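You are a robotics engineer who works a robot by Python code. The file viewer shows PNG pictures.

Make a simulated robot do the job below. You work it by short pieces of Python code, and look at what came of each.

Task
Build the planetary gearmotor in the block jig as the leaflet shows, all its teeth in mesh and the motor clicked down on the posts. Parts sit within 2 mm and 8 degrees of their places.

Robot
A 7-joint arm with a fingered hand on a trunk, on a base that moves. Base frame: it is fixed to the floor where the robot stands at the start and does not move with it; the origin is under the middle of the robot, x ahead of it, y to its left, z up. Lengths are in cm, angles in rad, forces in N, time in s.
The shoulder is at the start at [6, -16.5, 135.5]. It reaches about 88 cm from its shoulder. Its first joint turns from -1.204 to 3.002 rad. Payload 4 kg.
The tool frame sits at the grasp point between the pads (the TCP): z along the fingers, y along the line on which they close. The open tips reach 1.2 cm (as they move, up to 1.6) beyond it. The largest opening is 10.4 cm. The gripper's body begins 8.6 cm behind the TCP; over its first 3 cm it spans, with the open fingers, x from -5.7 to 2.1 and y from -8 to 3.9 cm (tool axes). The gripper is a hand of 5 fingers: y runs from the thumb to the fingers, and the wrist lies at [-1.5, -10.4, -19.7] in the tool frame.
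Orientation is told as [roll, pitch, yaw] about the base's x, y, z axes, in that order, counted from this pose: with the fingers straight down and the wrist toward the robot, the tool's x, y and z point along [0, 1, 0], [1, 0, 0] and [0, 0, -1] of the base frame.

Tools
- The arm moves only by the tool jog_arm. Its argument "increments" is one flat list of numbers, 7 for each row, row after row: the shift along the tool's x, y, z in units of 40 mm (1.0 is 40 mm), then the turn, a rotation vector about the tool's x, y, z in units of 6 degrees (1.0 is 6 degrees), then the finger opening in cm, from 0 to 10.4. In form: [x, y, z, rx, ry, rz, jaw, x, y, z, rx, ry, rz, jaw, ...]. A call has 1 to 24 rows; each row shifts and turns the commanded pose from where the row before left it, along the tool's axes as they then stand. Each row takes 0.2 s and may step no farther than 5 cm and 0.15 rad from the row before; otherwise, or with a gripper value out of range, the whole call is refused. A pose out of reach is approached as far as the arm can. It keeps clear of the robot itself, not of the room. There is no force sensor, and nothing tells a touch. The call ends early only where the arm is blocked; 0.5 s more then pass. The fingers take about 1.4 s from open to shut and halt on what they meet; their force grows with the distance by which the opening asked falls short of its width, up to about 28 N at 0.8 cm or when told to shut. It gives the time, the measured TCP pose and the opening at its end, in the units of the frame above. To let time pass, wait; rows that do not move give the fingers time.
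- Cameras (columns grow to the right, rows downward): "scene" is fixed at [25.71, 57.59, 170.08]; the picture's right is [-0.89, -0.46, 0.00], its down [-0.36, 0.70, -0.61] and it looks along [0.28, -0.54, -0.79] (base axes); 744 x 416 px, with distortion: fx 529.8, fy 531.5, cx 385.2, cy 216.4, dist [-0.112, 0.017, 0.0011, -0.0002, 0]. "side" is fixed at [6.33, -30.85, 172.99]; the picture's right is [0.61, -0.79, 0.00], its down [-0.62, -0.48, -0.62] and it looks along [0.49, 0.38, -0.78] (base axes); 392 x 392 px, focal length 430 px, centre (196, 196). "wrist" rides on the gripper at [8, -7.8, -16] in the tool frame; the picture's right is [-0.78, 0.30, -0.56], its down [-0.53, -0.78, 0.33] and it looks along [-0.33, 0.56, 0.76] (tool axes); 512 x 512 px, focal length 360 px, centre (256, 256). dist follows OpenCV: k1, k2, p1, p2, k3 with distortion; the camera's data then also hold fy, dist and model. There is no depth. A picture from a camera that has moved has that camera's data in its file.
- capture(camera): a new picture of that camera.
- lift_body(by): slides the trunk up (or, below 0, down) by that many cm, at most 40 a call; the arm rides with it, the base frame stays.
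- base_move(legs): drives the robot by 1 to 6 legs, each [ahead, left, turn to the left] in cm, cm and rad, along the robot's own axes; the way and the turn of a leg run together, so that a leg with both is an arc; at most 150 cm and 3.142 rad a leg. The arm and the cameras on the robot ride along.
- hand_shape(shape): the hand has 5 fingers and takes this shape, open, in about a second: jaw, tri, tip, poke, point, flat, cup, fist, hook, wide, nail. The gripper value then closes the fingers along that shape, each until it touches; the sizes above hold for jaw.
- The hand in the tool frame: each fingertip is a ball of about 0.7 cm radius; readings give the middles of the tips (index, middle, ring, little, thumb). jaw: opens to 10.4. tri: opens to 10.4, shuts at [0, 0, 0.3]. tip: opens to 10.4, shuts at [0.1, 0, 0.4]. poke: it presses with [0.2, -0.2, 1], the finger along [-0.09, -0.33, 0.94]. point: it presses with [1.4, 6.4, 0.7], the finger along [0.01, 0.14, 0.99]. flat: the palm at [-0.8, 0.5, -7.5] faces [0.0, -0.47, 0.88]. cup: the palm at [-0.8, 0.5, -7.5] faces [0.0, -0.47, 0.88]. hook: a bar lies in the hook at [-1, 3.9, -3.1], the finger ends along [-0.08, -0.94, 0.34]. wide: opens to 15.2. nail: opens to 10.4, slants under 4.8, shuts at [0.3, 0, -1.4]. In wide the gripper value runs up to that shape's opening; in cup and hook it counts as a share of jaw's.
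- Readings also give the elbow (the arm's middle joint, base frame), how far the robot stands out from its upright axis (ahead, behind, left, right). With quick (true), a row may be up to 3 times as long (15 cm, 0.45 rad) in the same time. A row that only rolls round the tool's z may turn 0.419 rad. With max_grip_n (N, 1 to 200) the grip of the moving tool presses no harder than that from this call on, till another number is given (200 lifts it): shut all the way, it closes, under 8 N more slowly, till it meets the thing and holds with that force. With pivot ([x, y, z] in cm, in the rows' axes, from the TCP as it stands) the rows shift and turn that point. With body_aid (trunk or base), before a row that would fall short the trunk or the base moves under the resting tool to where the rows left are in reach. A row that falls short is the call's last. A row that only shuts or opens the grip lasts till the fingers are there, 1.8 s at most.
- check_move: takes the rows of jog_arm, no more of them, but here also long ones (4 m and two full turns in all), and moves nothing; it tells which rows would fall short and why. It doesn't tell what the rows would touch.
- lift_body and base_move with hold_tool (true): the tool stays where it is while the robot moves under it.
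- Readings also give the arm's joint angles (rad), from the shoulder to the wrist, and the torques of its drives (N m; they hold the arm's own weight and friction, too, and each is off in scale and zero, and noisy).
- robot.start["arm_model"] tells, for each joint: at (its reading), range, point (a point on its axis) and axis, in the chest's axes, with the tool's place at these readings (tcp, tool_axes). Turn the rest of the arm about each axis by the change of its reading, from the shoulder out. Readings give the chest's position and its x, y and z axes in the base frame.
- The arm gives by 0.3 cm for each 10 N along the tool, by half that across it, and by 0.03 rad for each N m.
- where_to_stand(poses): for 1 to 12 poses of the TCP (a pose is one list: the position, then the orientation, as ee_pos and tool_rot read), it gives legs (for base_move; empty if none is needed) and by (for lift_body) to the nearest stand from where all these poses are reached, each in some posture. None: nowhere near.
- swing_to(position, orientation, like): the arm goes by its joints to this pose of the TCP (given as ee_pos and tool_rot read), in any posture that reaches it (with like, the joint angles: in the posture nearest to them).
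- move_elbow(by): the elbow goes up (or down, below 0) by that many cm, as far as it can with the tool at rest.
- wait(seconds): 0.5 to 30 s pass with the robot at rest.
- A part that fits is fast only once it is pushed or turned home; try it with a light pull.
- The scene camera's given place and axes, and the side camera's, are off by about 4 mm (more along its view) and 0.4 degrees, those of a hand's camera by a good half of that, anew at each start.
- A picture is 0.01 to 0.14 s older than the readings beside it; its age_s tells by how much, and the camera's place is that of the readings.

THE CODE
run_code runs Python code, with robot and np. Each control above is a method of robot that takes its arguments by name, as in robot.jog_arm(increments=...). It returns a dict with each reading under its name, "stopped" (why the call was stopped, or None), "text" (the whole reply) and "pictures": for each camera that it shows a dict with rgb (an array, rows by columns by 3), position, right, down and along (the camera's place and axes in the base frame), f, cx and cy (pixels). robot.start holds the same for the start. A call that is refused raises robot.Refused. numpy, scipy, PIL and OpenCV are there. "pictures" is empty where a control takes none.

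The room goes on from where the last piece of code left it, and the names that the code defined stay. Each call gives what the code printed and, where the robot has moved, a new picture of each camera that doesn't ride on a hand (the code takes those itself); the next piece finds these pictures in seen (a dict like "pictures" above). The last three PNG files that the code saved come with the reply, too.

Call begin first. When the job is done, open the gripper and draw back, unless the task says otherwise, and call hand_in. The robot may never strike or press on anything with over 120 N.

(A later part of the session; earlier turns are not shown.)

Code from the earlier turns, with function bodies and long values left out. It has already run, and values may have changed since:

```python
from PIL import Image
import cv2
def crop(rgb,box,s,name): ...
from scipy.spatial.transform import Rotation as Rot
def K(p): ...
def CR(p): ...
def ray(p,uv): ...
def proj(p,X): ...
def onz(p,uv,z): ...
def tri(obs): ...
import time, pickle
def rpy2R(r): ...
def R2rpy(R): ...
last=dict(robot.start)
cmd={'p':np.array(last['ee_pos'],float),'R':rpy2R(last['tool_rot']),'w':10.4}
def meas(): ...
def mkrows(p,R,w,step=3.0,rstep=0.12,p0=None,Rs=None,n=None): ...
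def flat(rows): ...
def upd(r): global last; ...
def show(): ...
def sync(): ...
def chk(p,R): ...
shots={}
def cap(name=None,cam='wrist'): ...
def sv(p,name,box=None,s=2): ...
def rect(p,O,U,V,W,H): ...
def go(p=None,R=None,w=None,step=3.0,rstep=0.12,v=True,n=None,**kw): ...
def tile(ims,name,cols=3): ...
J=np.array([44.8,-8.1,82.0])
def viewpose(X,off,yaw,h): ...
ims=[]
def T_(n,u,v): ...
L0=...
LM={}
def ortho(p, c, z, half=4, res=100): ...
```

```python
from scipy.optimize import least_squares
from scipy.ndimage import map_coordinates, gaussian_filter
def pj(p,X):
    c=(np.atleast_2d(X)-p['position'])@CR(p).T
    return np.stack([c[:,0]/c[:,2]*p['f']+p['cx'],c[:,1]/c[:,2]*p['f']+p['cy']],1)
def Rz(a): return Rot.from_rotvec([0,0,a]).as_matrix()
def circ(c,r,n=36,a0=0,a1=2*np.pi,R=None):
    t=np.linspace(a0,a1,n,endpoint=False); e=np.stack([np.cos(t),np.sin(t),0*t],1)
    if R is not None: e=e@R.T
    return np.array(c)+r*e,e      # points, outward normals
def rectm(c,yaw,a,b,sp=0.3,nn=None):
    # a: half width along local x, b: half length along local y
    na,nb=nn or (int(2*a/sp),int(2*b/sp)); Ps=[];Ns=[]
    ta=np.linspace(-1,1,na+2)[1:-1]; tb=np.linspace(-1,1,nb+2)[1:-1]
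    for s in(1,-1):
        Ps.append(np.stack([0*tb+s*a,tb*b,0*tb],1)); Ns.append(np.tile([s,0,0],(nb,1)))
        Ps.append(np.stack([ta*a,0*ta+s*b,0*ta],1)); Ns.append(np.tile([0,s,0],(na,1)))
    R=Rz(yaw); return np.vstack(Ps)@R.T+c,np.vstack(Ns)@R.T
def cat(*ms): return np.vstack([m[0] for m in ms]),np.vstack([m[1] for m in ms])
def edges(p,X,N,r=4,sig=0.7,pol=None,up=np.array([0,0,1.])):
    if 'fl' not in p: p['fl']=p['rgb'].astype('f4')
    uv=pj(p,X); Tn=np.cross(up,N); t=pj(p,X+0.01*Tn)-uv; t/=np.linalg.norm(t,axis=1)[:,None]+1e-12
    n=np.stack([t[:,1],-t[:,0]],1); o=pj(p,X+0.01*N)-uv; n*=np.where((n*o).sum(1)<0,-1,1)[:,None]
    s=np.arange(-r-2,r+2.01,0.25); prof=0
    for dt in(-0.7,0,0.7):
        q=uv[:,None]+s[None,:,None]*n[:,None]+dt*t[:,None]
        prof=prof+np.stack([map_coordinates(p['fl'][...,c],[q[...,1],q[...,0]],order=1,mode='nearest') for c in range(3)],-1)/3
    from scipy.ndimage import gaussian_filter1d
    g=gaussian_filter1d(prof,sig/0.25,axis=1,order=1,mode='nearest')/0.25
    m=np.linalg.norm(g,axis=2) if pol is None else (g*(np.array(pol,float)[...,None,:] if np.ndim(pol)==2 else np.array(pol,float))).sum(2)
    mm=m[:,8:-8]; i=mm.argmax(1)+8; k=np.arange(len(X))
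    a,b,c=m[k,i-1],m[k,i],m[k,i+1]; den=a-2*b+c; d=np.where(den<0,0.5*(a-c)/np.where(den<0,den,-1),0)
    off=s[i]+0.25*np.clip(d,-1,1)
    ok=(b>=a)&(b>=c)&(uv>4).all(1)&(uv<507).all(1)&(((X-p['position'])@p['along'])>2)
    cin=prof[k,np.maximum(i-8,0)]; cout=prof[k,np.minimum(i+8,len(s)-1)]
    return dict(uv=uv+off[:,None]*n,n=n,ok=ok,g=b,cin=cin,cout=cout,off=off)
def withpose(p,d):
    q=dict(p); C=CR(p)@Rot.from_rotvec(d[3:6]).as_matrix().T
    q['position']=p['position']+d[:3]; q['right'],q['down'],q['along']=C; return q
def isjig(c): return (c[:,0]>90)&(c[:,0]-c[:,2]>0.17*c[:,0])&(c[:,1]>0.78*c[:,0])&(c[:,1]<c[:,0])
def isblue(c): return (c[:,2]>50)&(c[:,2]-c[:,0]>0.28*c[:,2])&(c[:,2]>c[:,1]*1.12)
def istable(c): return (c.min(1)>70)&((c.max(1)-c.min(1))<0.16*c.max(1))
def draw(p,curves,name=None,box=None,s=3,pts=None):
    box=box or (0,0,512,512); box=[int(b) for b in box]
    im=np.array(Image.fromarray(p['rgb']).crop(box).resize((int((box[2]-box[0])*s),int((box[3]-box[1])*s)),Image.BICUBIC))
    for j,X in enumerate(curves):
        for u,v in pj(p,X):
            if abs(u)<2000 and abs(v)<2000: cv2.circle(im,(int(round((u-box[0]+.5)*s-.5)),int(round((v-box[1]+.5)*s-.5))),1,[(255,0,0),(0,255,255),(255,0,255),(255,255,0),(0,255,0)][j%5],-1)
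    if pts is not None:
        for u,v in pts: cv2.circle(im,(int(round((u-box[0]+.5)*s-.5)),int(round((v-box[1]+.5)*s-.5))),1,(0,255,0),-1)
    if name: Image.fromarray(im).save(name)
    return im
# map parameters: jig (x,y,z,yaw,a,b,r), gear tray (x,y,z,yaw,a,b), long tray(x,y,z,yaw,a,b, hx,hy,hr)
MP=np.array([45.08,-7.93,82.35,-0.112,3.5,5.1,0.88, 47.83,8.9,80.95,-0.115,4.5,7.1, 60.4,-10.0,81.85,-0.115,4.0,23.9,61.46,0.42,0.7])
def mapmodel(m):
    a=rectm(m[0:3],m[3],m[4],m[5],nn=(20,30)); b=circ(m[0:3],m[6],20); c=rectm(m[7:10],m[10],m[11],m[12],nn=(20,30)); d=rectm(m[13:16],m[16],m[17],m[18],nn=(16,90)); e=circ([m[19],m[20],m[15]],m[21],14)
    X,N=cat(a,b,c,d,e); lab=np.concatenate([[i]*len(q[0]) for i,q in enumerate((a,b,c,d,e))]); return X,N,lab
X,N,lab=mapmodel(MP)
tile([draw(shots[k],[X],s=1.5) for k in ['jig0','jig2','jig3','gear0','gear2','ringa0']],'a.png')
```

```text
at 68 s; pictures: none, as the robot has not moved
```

View /workdir/runs/start0/a.png

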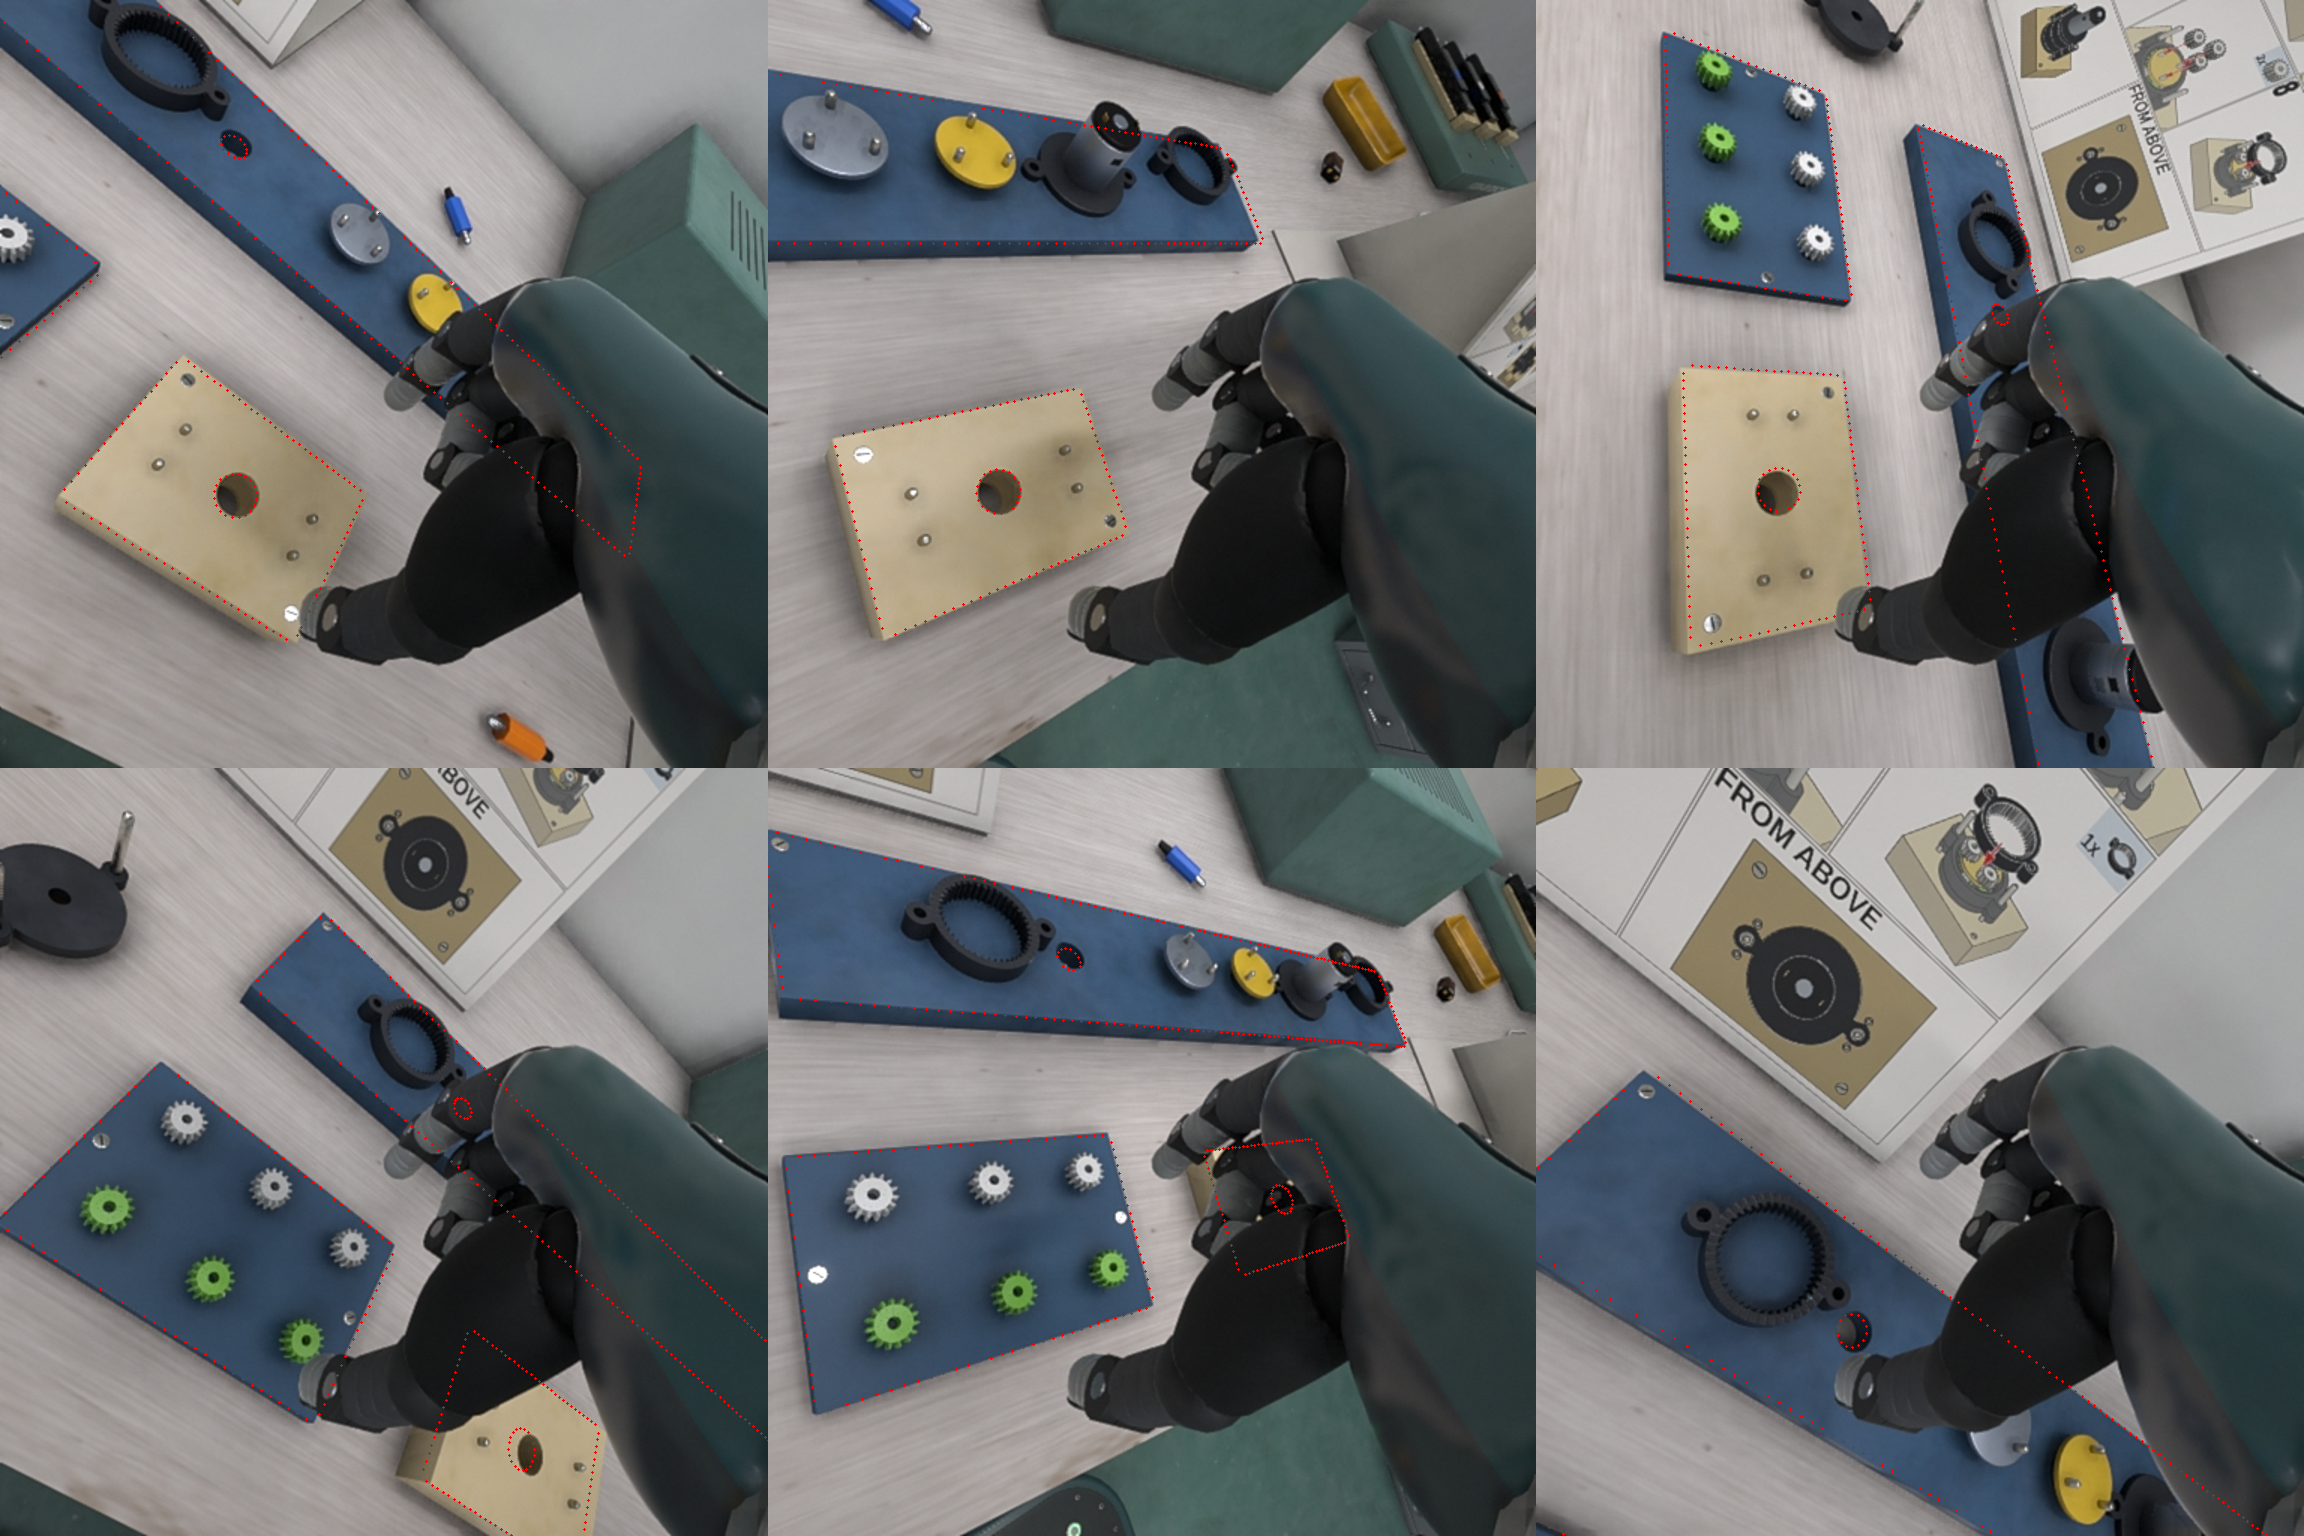

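```python
HAND=np.array([(250,290),(250,255),(285,200),(335,180),(390,178),(512,255),(512,512),(410,512),(380,410),(295,450),(195,435),(192,395),(235,380),(275,345),(278,300)],np.int32)
def inpoly(uv,poly): return np.array([cv2.pointPolygonTest(poly,(float(u),float(v)),False)>=0 for u,v in uv])
def mapobs(p,m,r,poly=HAND):
    X,N,lab=mapmodel(m); e=edges(p,X,N,r)
    facing=((p['position']-X)*N).sum(1)
    t=np.array([2.3,0,0.8,1.6,0])[lab]
    side=((pj(p,X-t[:,None]*[0,0,1])-pj(p,X))*e['n']).sum(1)
    far=(facing<-0.3); near=(side>r+3)
    ok=e['ok']&(np.select([lab==0,lab==1,(lab==2)|(lab==3),lab==4],[isjig(e['cin'])&((far&istable(e['cout']))|(near&isjig(e['cout']))),isjig(e['cout'])&(e['g']>10),isblue(e['cin'])&((far&istable(e['cout']))),isblue(e['cout'])&(e['g']>6)],False))
    ok&=e['g']>2.5
    if poly is not None: ok&=~inpoly(e['uv'],poly)
    return np.where(ok)[0],e['uv'][ok],e['n'][ok]
names=[k for k in shots if k[:4] in('jig0','jig1','jig2','jig3','jig4','jig5','gear','hous','ring','carr')]
pk=['jsA','jsB','gsA','gsB','lsA','osA','hhole','g1','g2','g3','w1','w2','w3']
Mpos=np.mean([p['tR'].T@(p['position']-p['tp']) for p in shots.values()],0)
MR=Rot.from_matrix([CR(p)@p['tR'] for p in shots.values()]).mean().as_matrix()
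for p in shots.values():
    C=Rot.from_matrix(CR(p)).as_matrix(); p['right'],p['down'],p['along']=C
def unpack(x):
    n=len(names); return x[:22],x[22:28],x[28:28+6*n].reshape(n,6),x[28+6*n:].reshape(-1,3)
def toolof(q,he):
    MRr=MR@Rot.from_rotvec(he[3:]).as_matrix().T
    R=CR(q).T@MRr; return q['position']-R@(Mpos+he[:3]),R
def res(x):
    m,he,ds,pts=unpack(x); X,N,lab=mapmodel(m); out=[]
    qs={}
    for k,d in zip(names,ds):
        p=shots[k]; q=qs[k]=withpose(p,d); i,uv,n=OBS[k]
        out.append(((pj(q,X[i])-uv)*n).sum(1)/0.5)
        tp,R=toolof(q,he)
        out.append((tp-p['tp'])/0.09); out.append(Rot.from_matrix(R@p['tR'].T).as_rotvec()/0.0025)
        tp2,R2=toolof(p,np.zeros(6))
        out.append((tp-tp2)/0.09); out.append(Rot.from_matrix(R@R2.T).as_rotvec()/0.0025)
    for k,Xp in zip(pk,pts):
        for n_,u,v in L0[k]: out.append((pj(qs[n_],Xp)[0]-[u%512-0.5,v%512-0.5])/0.5)
    out.append(he[:3]/0.25); out.append(he[3:]/0.004); out.append((m-MP)/1.0)
    return np.concatenate(out)
x=np.concatenate([MP,np.zeros(6),np.zeros(6*len(names)),np.ravel([LM[k] for k in pk])])
t0=time.time()
for r in(5,3,2):
    m,he,ds,pts=unpack(x); OBS={k:mapobs(withpose(shots[k],d),m,r) for k,d in zip(names,ds)}
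    s=least_squares(res,x,loss='soft_l1',x_scale='jac',max_nfev=12); x=s.x; print(r,s.cost,len(s.fun),time.time()-t0)
m,he,ds,pts=unpack(x); print(m); print(he)
X,N,lab=mapmodel(m)
for k,d in zip(names,ds):
    q=withpose(shots[k],d); i,uv,n=OBS[k]; tp,R=toolof(q,he); tp2,R2=toolof(shots[k],np.zeros(6))
    print(k,len(i),np.median(abs(((pj(q,X[i])-uv)*n).sum(1))).round(2),tp,R2rpy(R),tp-shots[k]['tp'],tp-tp2)
for k,Xp in zip(pk,pts): print(k,Xp)
```

```text
5 526.4398380640512 1830 10.301621437072754
3 200.42597235395317 1929 24.603949546813965
2 147.53078187386967 1941 36.59544110298157
[45.063 -8.038 82.628 -0.116  3.466  5.09   0.867 47.867  8.751 81.141 -0.114  4.522  7.017 60.343 -9.714 82.078 -0.114  4.006 23.42  61.498  0.186
  0.839]
[-0.141  0.125  0.024  0.    -0.001  0.003]
jig0 170 0.08 [ 45.81  -11.036  87.54 ] [ 0.003 -0.002 -0.002] [-0.    -0.016  0.04 ] [-0.103  0.063 -0.045]
jig1 183 0.13 [ 40.624 -13.032  87.416] [ 0.006 -0.004 -0.002] [-0.136 -0.022 -0.114] [-0.22  -0.147  0.053]
jig2 165 0.09 [ 43.036 -10.727  87.427] [-0.005 -0.001 -0.895] [0.066 0.103 0.007] [ 0.115 -0.01  -0.017]
jig3 179 0.1 [47.801 -9.275 87.39 ] [-0.003 -0.001  0.907] [-0.059  0.025  0.1  ] [-0.039  0.084  0.13 ]
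jig4 127 0.08 [40.94  -8.353 87.26 ] [-0.003  0.008 -1.497] [ 0.08   0.107 -0.06 ] [ 0.019 -0.056 -0.037]
jig5 133 0.05 [ 48.806 -12.214  87.337] [-0.004  0.002  0.006] [ 0.086  0.026 -0.013] [ 0.001 -0.023  0.045]
gear0 120 0.07 [47.397  5.393 87.143] [-0.003 -0.001  0.002] [-0.063 -0.077  0.073] [ 0.008 -0.044  0.019]
gear1 58 0.05 [49.754  6.428 87.381] [-0.003 -0.002  0.805] [ 0.084 -0.022  0.031] [-0.055  0.066 -0.024]
gear2 167 0.06 [45.195  6.449 87.426] [ 0.004  0.003 -0.8  ] [-0.035  0.029 -0.094] [ 0.068 -0.105 -0.013]
hous0 65 0.06 [54.144 19.527 88.313] [-0.001 -0.001 -0.704] [-0.146  0.067 -0.027] [-0.182 -0.173 -0.025]
hous1 19 0.05 [56.215 18.818 88.279] [0.001 0.    0.002] [ 0.095  0.028 -0.031] [ 0.134 -0.028  0.127]
hous2 14 0.06 [58.238 19.629 88.411] [ 0.002 -0.001  0.699] [ 0.178 -0.051 -0.069] [-0.159  0.087 -0.089]
ringa0 61 0.04 [62.978  1.886 87.876] [ 0.005 -0.001 -0.003] [ 0.158  0.046 -0.004] [ 0.01  -0.051  0.007]
ringa1 94 0.07 [60.38   2.164 87.931] [-0.003 -0.004 -0.802] [-0.07   0.114  0.161] [-0.054 -0.016  0.077]
carr0 64 0.04 [ 59.822 -13.617  88.794] [-0.003 -0.003  0.005] [ 0.122 -0.027 -0.016] [ 0.009 -0.013 -0.068]
jsA [48.212 -4.064 82.658]
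jsB [ 41.935 -11.997  82.663]
gsA [48.607 15.166 81.177]
gsB [47.109  2.422 81.276]
lsA [66.268 12.506 82.061]
osA [66.295 31.645 81.391]
hhole [56.778 22.162 81.909]
g1 [46.123 13.532 82.418]
g2 [45.607  9.018 82.489]
g3 [45.095  4.526 82.468]
w1 [50.726 12.994 82.519]
w2 [50.186  8.525 82.516]
w3 [49.68   3.99  82.516]
at 68 s; pictures: none, as the robot has not moved
```

```python
MP0=MP.copy(); MP=m.copy(); HE=he.copy(); PTS=dict(zip(pk,pts.copy()))
Q={k:withpose(shots[k],d) for k,d in zip(names,ds)}
MRt=MR@Rot.from_rotvec(HE[3:]).as_matrix().T; Mt=Mpos+HE[:3]
def zoom(p,X,h=60,s=4,curves=[]):
    u,v=pj(p,X)[0]; return draw(p,curves,box=(int(u)-h,int(v)-h,int(u)+h,int(v)+h),s=s)
def boost(im,g=0.6): return (255*(np.array(im)/255.)**g).astype('u1')
H=PTS['hhole']
tile([boost(zoom(Q[k],H,75,3.4)) for k in ['hous0','hous1','hous2','gear0','gear1']]+[boost(zoom(withpose(shots['leaf0'],np.zeros(6)),H,75,3.4))],'a.png')
for k in ['hous0','hous1','hous2','gear0','gear1']: print(k,pj(Q[k],H).astype(int)-75)
```

```text
hous0 [[ 72 238]]
hous1 [[ 79 237]]
hous2 [[ 85 241]]
gear0 [[-37   9]]
gear1 [[140  60]]
at 68 s; pictures: a.png
```

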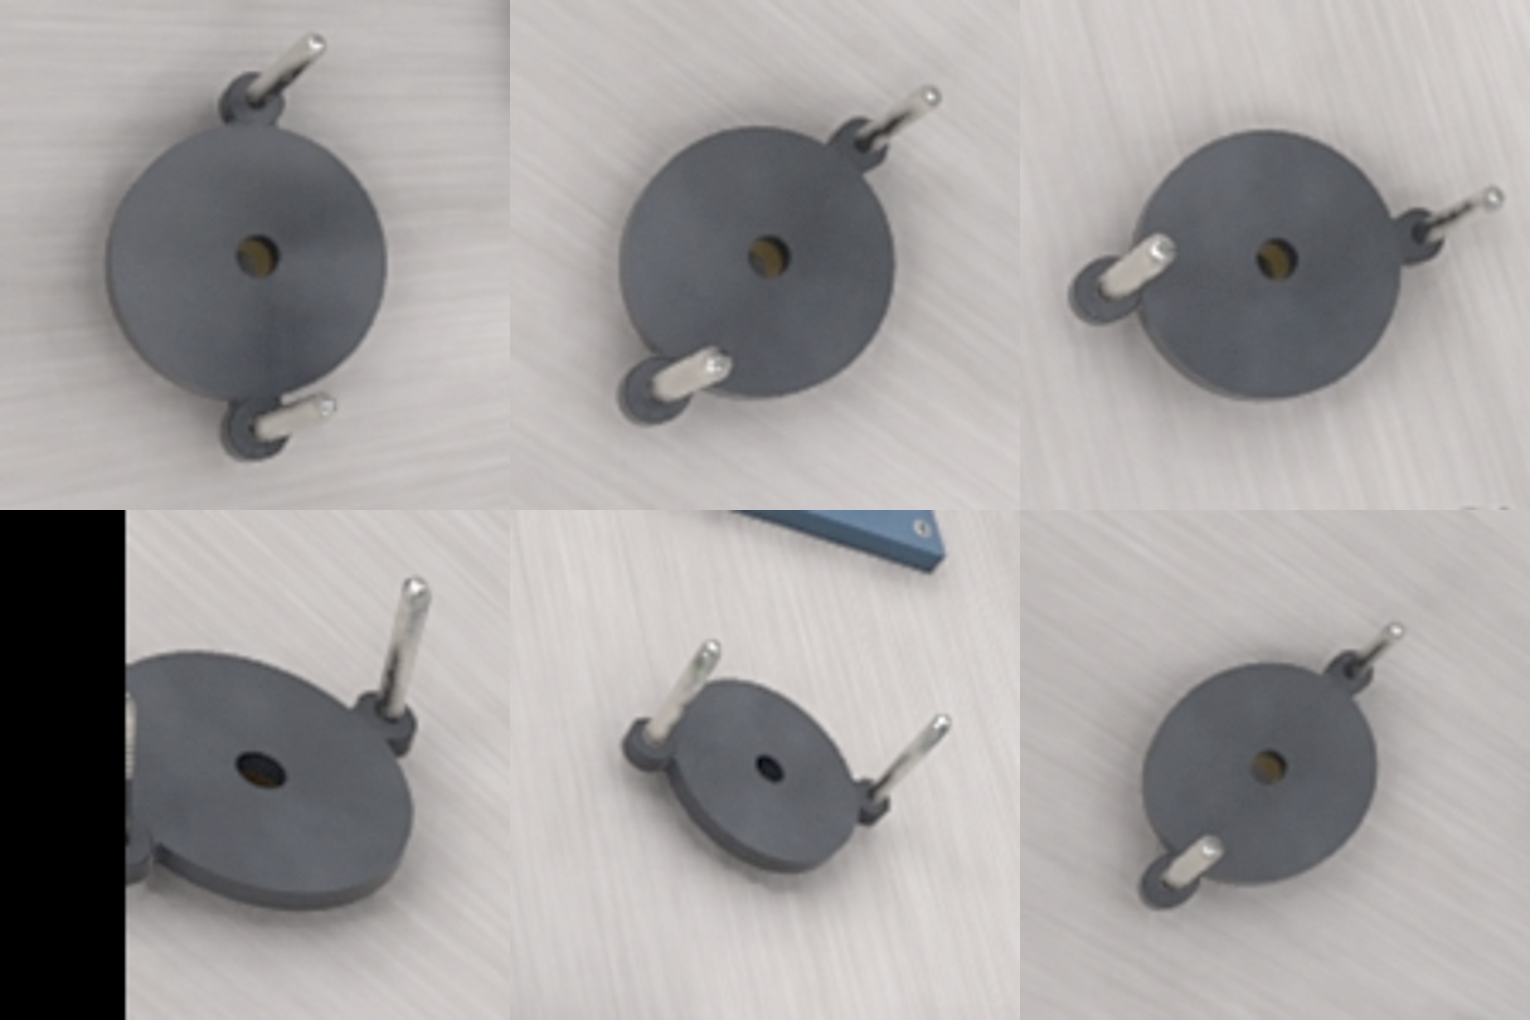

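```python
org={k:(pj(Q[k],H)[0].astype(int)-75) for k in ['hous0','hous1','hous2','gear0','gear1']}
def Z(k,u,v): return (Q[k],org[k]+np.array([u%510,v%510])/3.4-0.5)
for nm,o in dict(tipF=[('hous0',317,44),('hous1',931,96),('hous2',1493,197),('gear0',415,586),('gear1',940,723)],tipN=[('hous0',326,406),('hous1',718,364),('hous2',1162,249),('gear1',710,649)],
  baseF=[('hous0',255,97),('hous1',862,143),('hous2',1420,234),('gear0',392,708),('gear1',872,798)],baseN=[('hous0',258,427),('hous1',659,386),('hous2',1108,287),('gear1',655,737)]).items():
    print(nm,tri([Z(*a) for a in o]))
tile([boost(ortho(Q['ringa0'],[62,5],83.0,4.2,60),.5),boost(ortho(Q['ringa1'],[62,5],83.0,4.2,60),.5),boost(zoom(Q['gear2'],[62,5,82.5],63,4),.5),boost(zoom(Q['jig2'],[60.5,-7.4,83],50,5)),boost(zoom(Q['jig2'],[60,-13,83],50,5)),boost(zoom(Q['jig2'],[59,-20,84],50,5))],'a.png')
tile([ortho(Q[k],PTS[g],82.5,1.5,120) for k in('gear0','gear2') for g in ['g1','g2','w1','w2']],'b.png',4)
```

```text
tipF (array([59.809, 21.531, 85.027]), [0.058, 0.014, 0.028, 0.028, 0.057])
tipN (array([53.773, 22.783, 85.005]), [0.009, 0.038, 0.06, 0.054])
baseF (array([59.892, 21.525, 81.846]), [0.01, 0.046, 0.04, 0.13, 0.069])
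baseN (array([53.797, 22.822, 81.853]), [0.014, 0.02, 0.04, 0.038])
at 68 s; pictures: a.png, b.png
```

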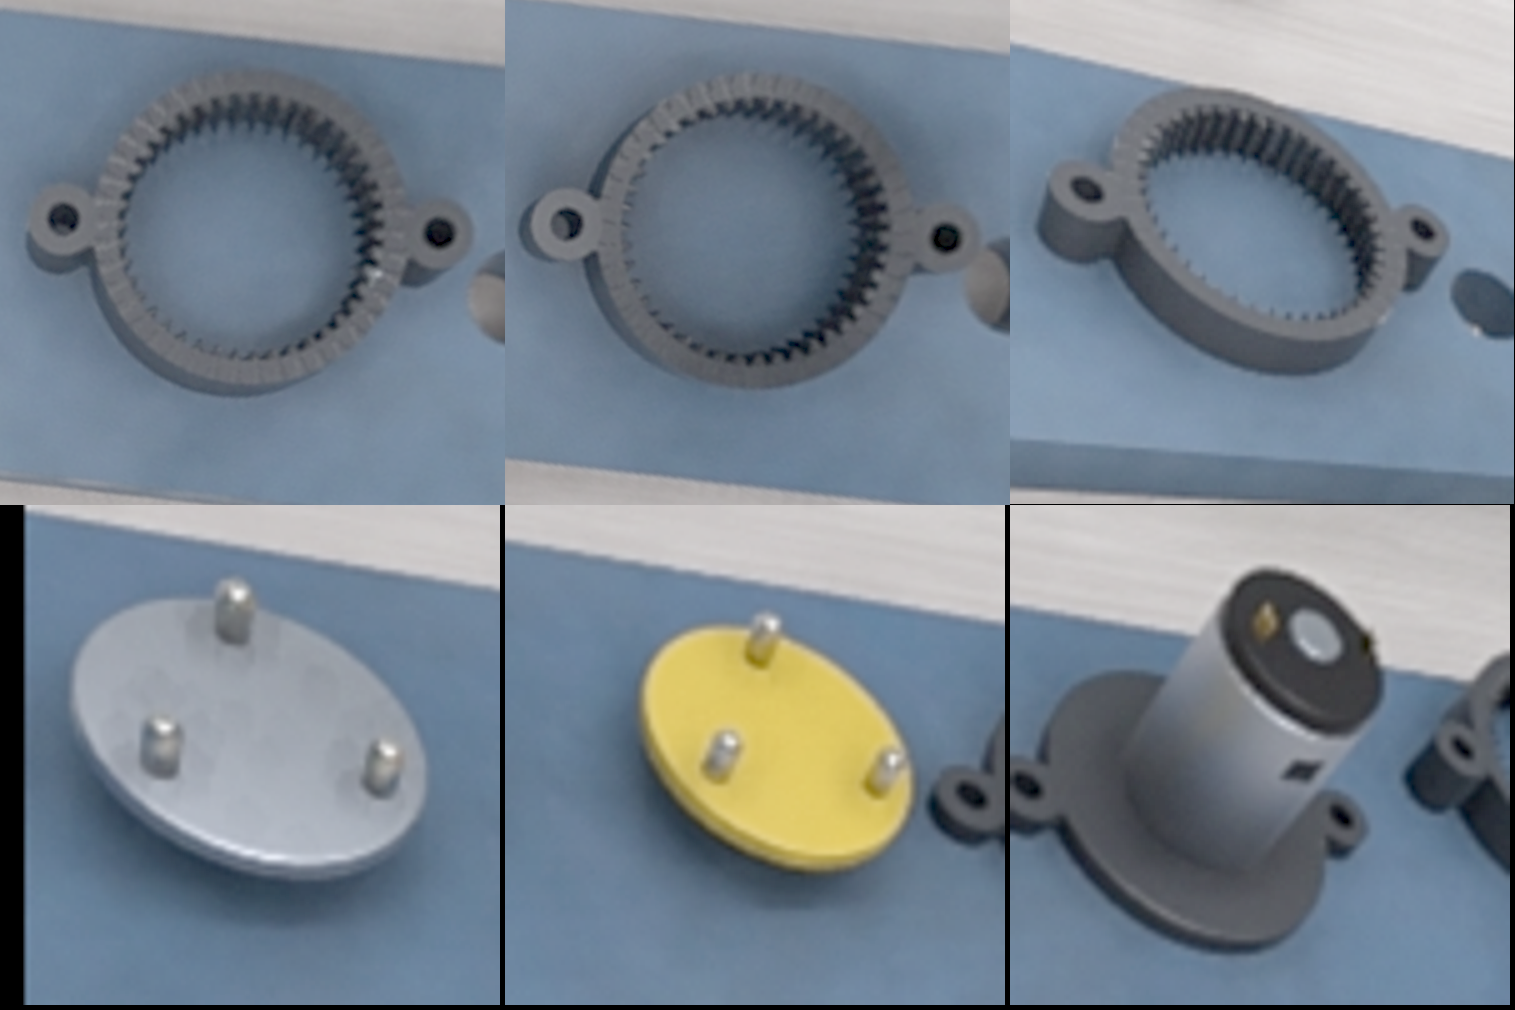

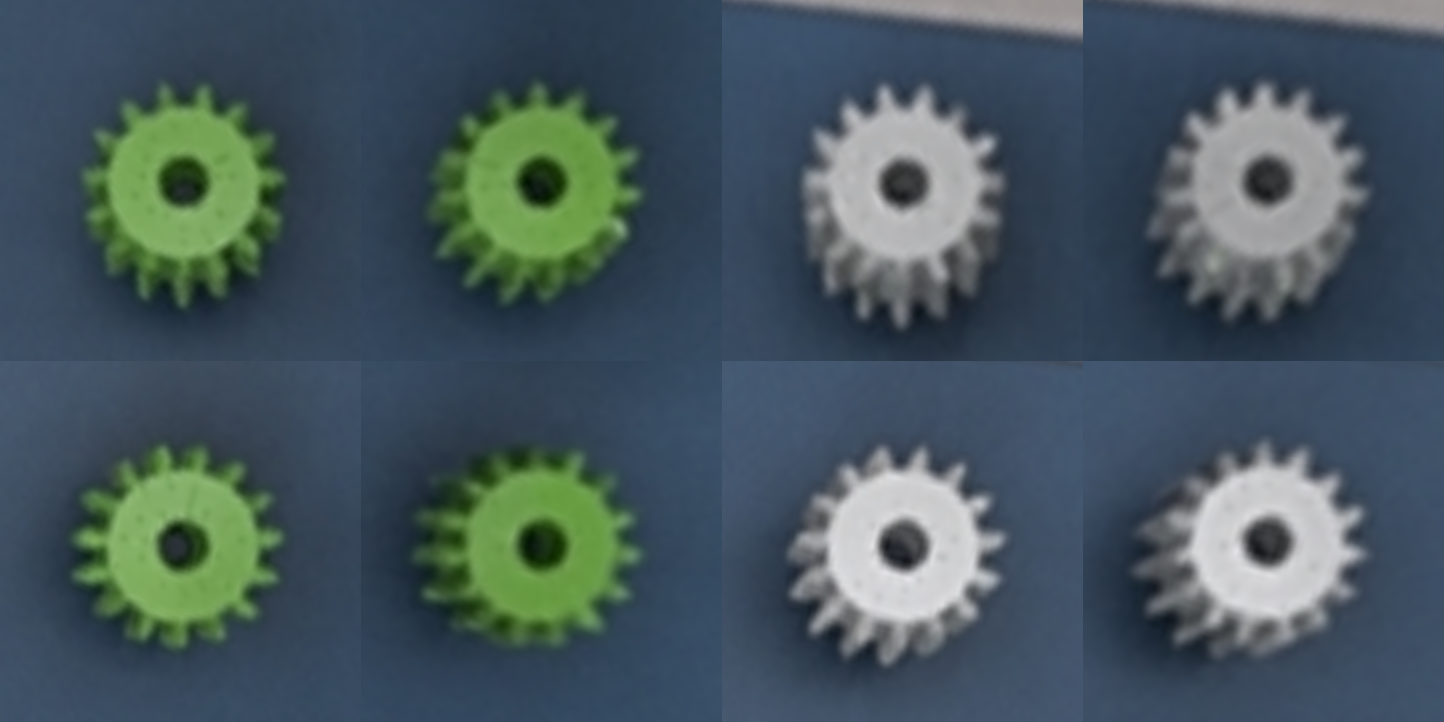

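```python
def camfromtool(tp,R,p):
    q=dict(p); q['position']=tp+R@Mt; q['right'],q['down'],q['along']=MRt@R.T; return q
def prior(p):
    R2=Rot.from_matrix(CR(p)).as_matrix().T@MR; tp2=p['position']-R2@Mpos
    R=Rot.from_matrix([R2,p['tR']]).mean().as_matrix(); return camfromtool((tp2+p['tp'])/2,R,p)
def loc(p,poly=HAND,v=True,use=None):
    q0=prior(p); d=np.zeros(6); X,N,lab=mapmodel(MP)
    for r in (5,3,2):
        i,uv,n=mapobs(withpose(q0,d),MP,r,poly)
        if use is not None:
            k=np.isin(lab[i],use); i,uv,n=i[k],uv[k],n[k]
        f=lambda d: np.concatenate([((pj(withpose(q0,d),X[i])-uv)*n).sum(1)/0.35,d[:3]/0.08,d[3:]/0.002])
        d=least_squares(f,d,loss='soft_l1' if r>2 else 'cauchy',x_scale=[.1,.1,.1,.003,.003,.003]).x
    q=withpose(q0,d); q['T'],q['R']=toolof(q,HE); q['obs']=uv
    if v: print('loc n',np.bincount(lab[i],minlength=5),'res',np.median(abs(f(d)[:-6]*0.35)).round(2) if len(i) else None,'T',q['T'],'rpy',R2rpy(q['R']),'T-cmd',q['T']-p.get('cp',q['T']))
    return q
def cap(name=None,cam='wrist'):
    p=robot.capture(camera=cam)['pictures'][cam]; p['tp'],p['tR']=meas(); p['last']=dict(last); p['cp']=cmd['p'].copy(); p['cR']=cmd['R'].copy()
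    if name: shots[name]=p
    return p
def ballc(q,c,r):
    v=c-q['position']; v/=np.linalg.norm(v); a=np.cross(v,[0,0,1.]); a/=np.linalg.norm(a); b=np.cross(v,a)
    return circ(c,r,30,R=np.stack([a,b,v],1))[0]
def tipcurves(q,idx=(0,1,4)):
    T,R=toolof(q,HE); return [ballc(q,T+R@np.array(q['last']['fingertips'][i]),0.7) for i in idx]
go(cmd['p']+[0,0,3],v=False)
for nm,X,lst in [('mot',[59.2,-20,86],[((4,0),0)]),('ringb',[58.5,-28.5,84],[((3,-1),0),((3,-1),-0.7)])]:
    for i,(off,yaw) in enumerate(lst):
        p,R=viewpose(X,off,yaw,6 if nm=='mot' else 7.5)
        go(p,R,v=False); Q[nm+'%d'%i]=loc(cap(nm+'%d'%i))
go([50,-14,92],[0,0,0])
ims=[]
for w in (7,4,1.7):
    go(w=w,v=False); q=loc(cap()); ims.append(boost(draw(q,tipcurves(q),box=(180,220,340,450),s=3),.7)); print(last['fingertips'])
tile(ims,'a.png')
tile([boost(Q[k]['rgb'],.7) for k in('mot0','ringb0','ringb1')],'b.png')
```

```text
loc n [ 0  0  0 44  0] res 0.03 T [ 59.082 -23.912  91.797] rpy [-0.002 -0.002  0.002] T-cmd [-0.118  0.088 -0.203]
loc n [ 0  0  0 43  0] res 0.04 T [ 59.534 -31.448  91.34 ] rpy [-0.002 -0.003  0.001] T-cmd [ 0.034  0.052 -0.16 ]
loc n [ 0  0  0 57  0] res 0.05 T [ 57.108 -31.373  91.395] rpy [ 0.001  0.    -0.7  ] T-cmd [-0.225  0.066 -0.105]
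t 75.5 pos [49.92, -14.24, 91.8] rot [-0.006, -0.002, 0.002] w 7.37 stop None | cmd [ 50. -14.  92.] [0. 0. 0.]
loc n [70 20  0 49 13] res 0.07 T [ 50.044 -14.221  91.865] rpy [-0.002  0.008  0.001] T-cmd [ 0.044 -0.221 -0.135]
[[0.03, 4.17, 0.37], [-0.88, -0.31, -4.68], [-2.5, -0.63, -5.48], [-3.49, -0.75, -6.24], [0.01, -4.31, 0.26]]
loc n [70 20  0 49 13] res 0.07 T [ 50.052 -14.223  91.858] rpy [-0.002  0.009  0.001] T-cmd [ 0.052 -0.223 -0.142]
[[0.06, 2.68, 0.43], [-0.88, -0.31, -4.68], [-2.5, -0.63, -5.48], [-3.49, -0.75, -6.24], [0.04, -2.76, 0.35]]
loc n [70 20  0 49 13] res 0.06 T [ 50.054 -14.224  91.86 ] rpy [-0.002  0.009  0.001] T-cmd [ 0.054 -0.224 -0.14 ]
[[0.12, 1.48, 0.42], [-0.88, -0.31, -4.68], [-2.5, -0.63, -5.48], [-3.49, -0.75, -6.24], [-0.09, -1.65, 0.23]]
at 78 s; pictures: scene, side, a.png, b.png
```

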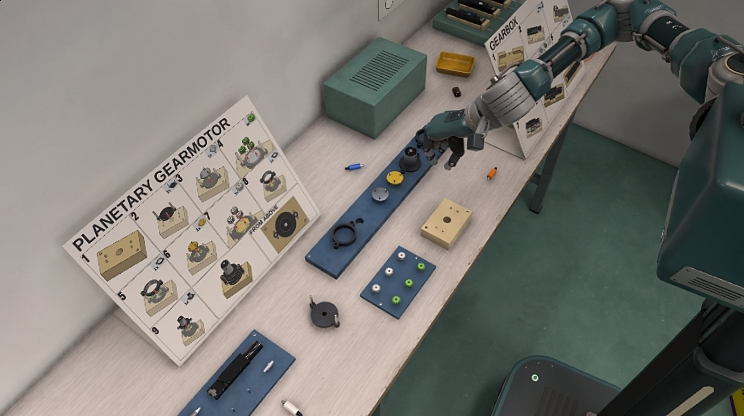

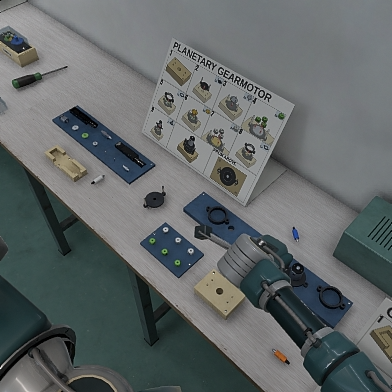

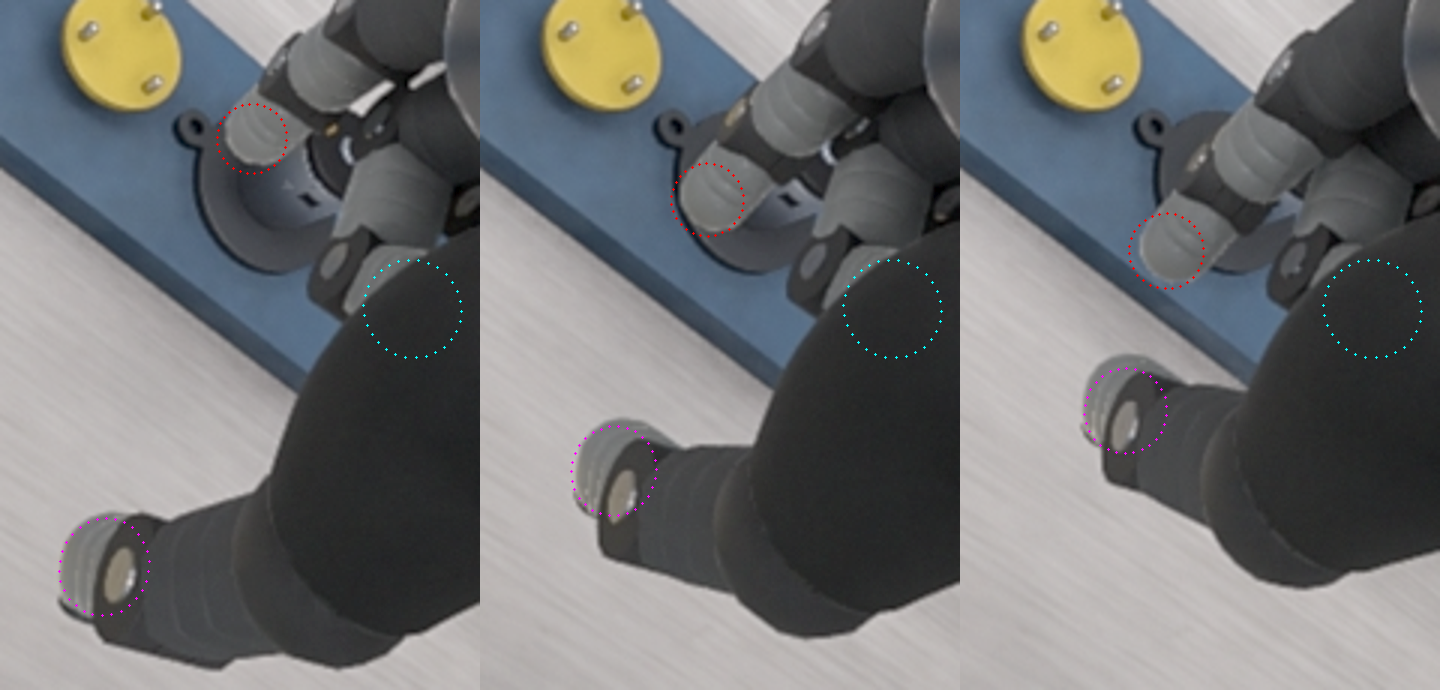

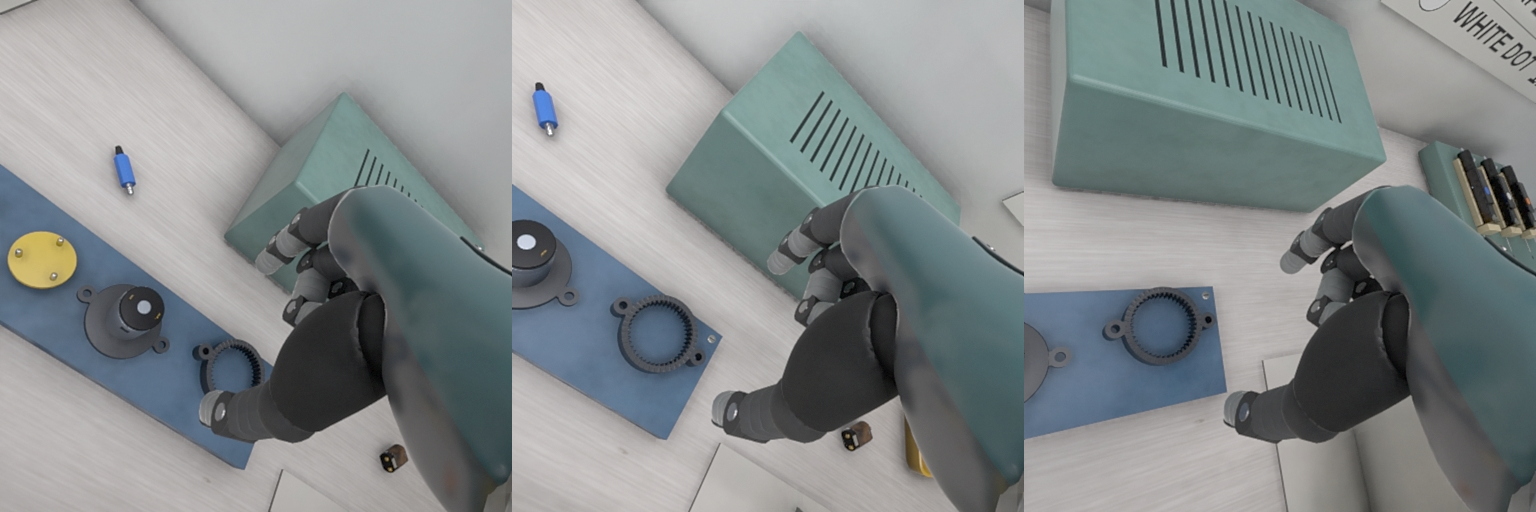

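```python
go(w=7,v=False)
go([55,-25,103],[0,-0.35,-0.6]); p=cap('sign'); sv(p,'b.png',s=1.5)
go([48,-12,93],[0,0,0],v=False)
J=MP[:3]; ims=[]
for i,(rpy,off,h) in enumerate([([0.3,0,0],(3,-1),6),([-0.35,0,0],(3,-1),6),([0,0.3,0],(3,-1),6),([0,-0.4,0],(3,-1),6),([-0.3,-0.3,0.5],(3,0),6),([0,0,-0.1],(0,0),5),([0,0,0.4],(1,0),3),([0,0,-0.6],(1,0),3),([0,0,0],(4,-3),12)]):
    R=rpy2R(rpy); pp=J-R@np.array([off[0],off[1],h])
    if 'short' in chk(pp,R): print('skip',i); continue
    go(pp,R,v=False); Q['cal%d'%i]=loc(cap('cal%d'%i)); ims.append(draw(Q['cal%d'%i],[],s=1,pts=Q['cal%d'%i]['obs']))
tile(ims,'a.png')
```

```text
t 81.2 pos [54.71, -25.12, 102.69] rot [0.0, -0.347, -0.601] w 7.05 stop None | cmd [ 55. -25. 103.] [ 0.   -0.35 -0.6 ]
loc n [89 20 12 58 14] res 0.07 T [ 45.836 -12.816  87.361] rpy [0.306 0.002 0.008] T-cmd [-0.227 -0.139 -0.113]
loc n [98 20 10 33 14] res 0.08 T [45.926 -8.777 89.129] rpy [-0.349 -0.009 -0.002] T-cmd [-0.138  0.021 -0.164]
loc n [76 20  9 35 14] res 0.1 T [ 47.704 -11.091  87.918] rpy [0.003 0.308 0.001] T-cmd [-0.088 -0.054 -0.147]
loc n [91 20  6 36 14] res 0.17 T [ 43.522 -11.009  88.252] rpy [-0.    -0.408 -0.002] T-cmd [-0.126  0.028 -0.292]
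loc n [100  20  22  50  14] res 0.28 T [ 43.699 -10.072  88.728] rpy [-0.297 -0.312  0.495] T-cmd [-0.172 -0.138 -0.224]
loc n [58 20 14 36 14] res 0.13 T [44.875 -7.85  87.486] rpy [-0.002 -0.002 -0.101] T-cmd [-0.189  0.187 -0.142]
loc n [72 20 30 29 14] res 0.1 T [45.29  -8.957 85.542] rpy [-0.002 -0.006  0.402] T-cmd [-0.162  0.002 -0.086]
loc n [50 20  0 46 12] res 0.09 T [44.274 -8.792 85.376] rpy [-0.003 -0.007 -0.604] T-cmd [-0.225  0.071 -0.253]
loc n [67 20  3 53 12] res 0.05 T [ 47.91  -12.053  94.704] rpy [-0.003  0.008  0.004] T-cmd [-0.154 -0.016  0.075]
at 97 s; pictures: scene, side, b.png, a.png
```

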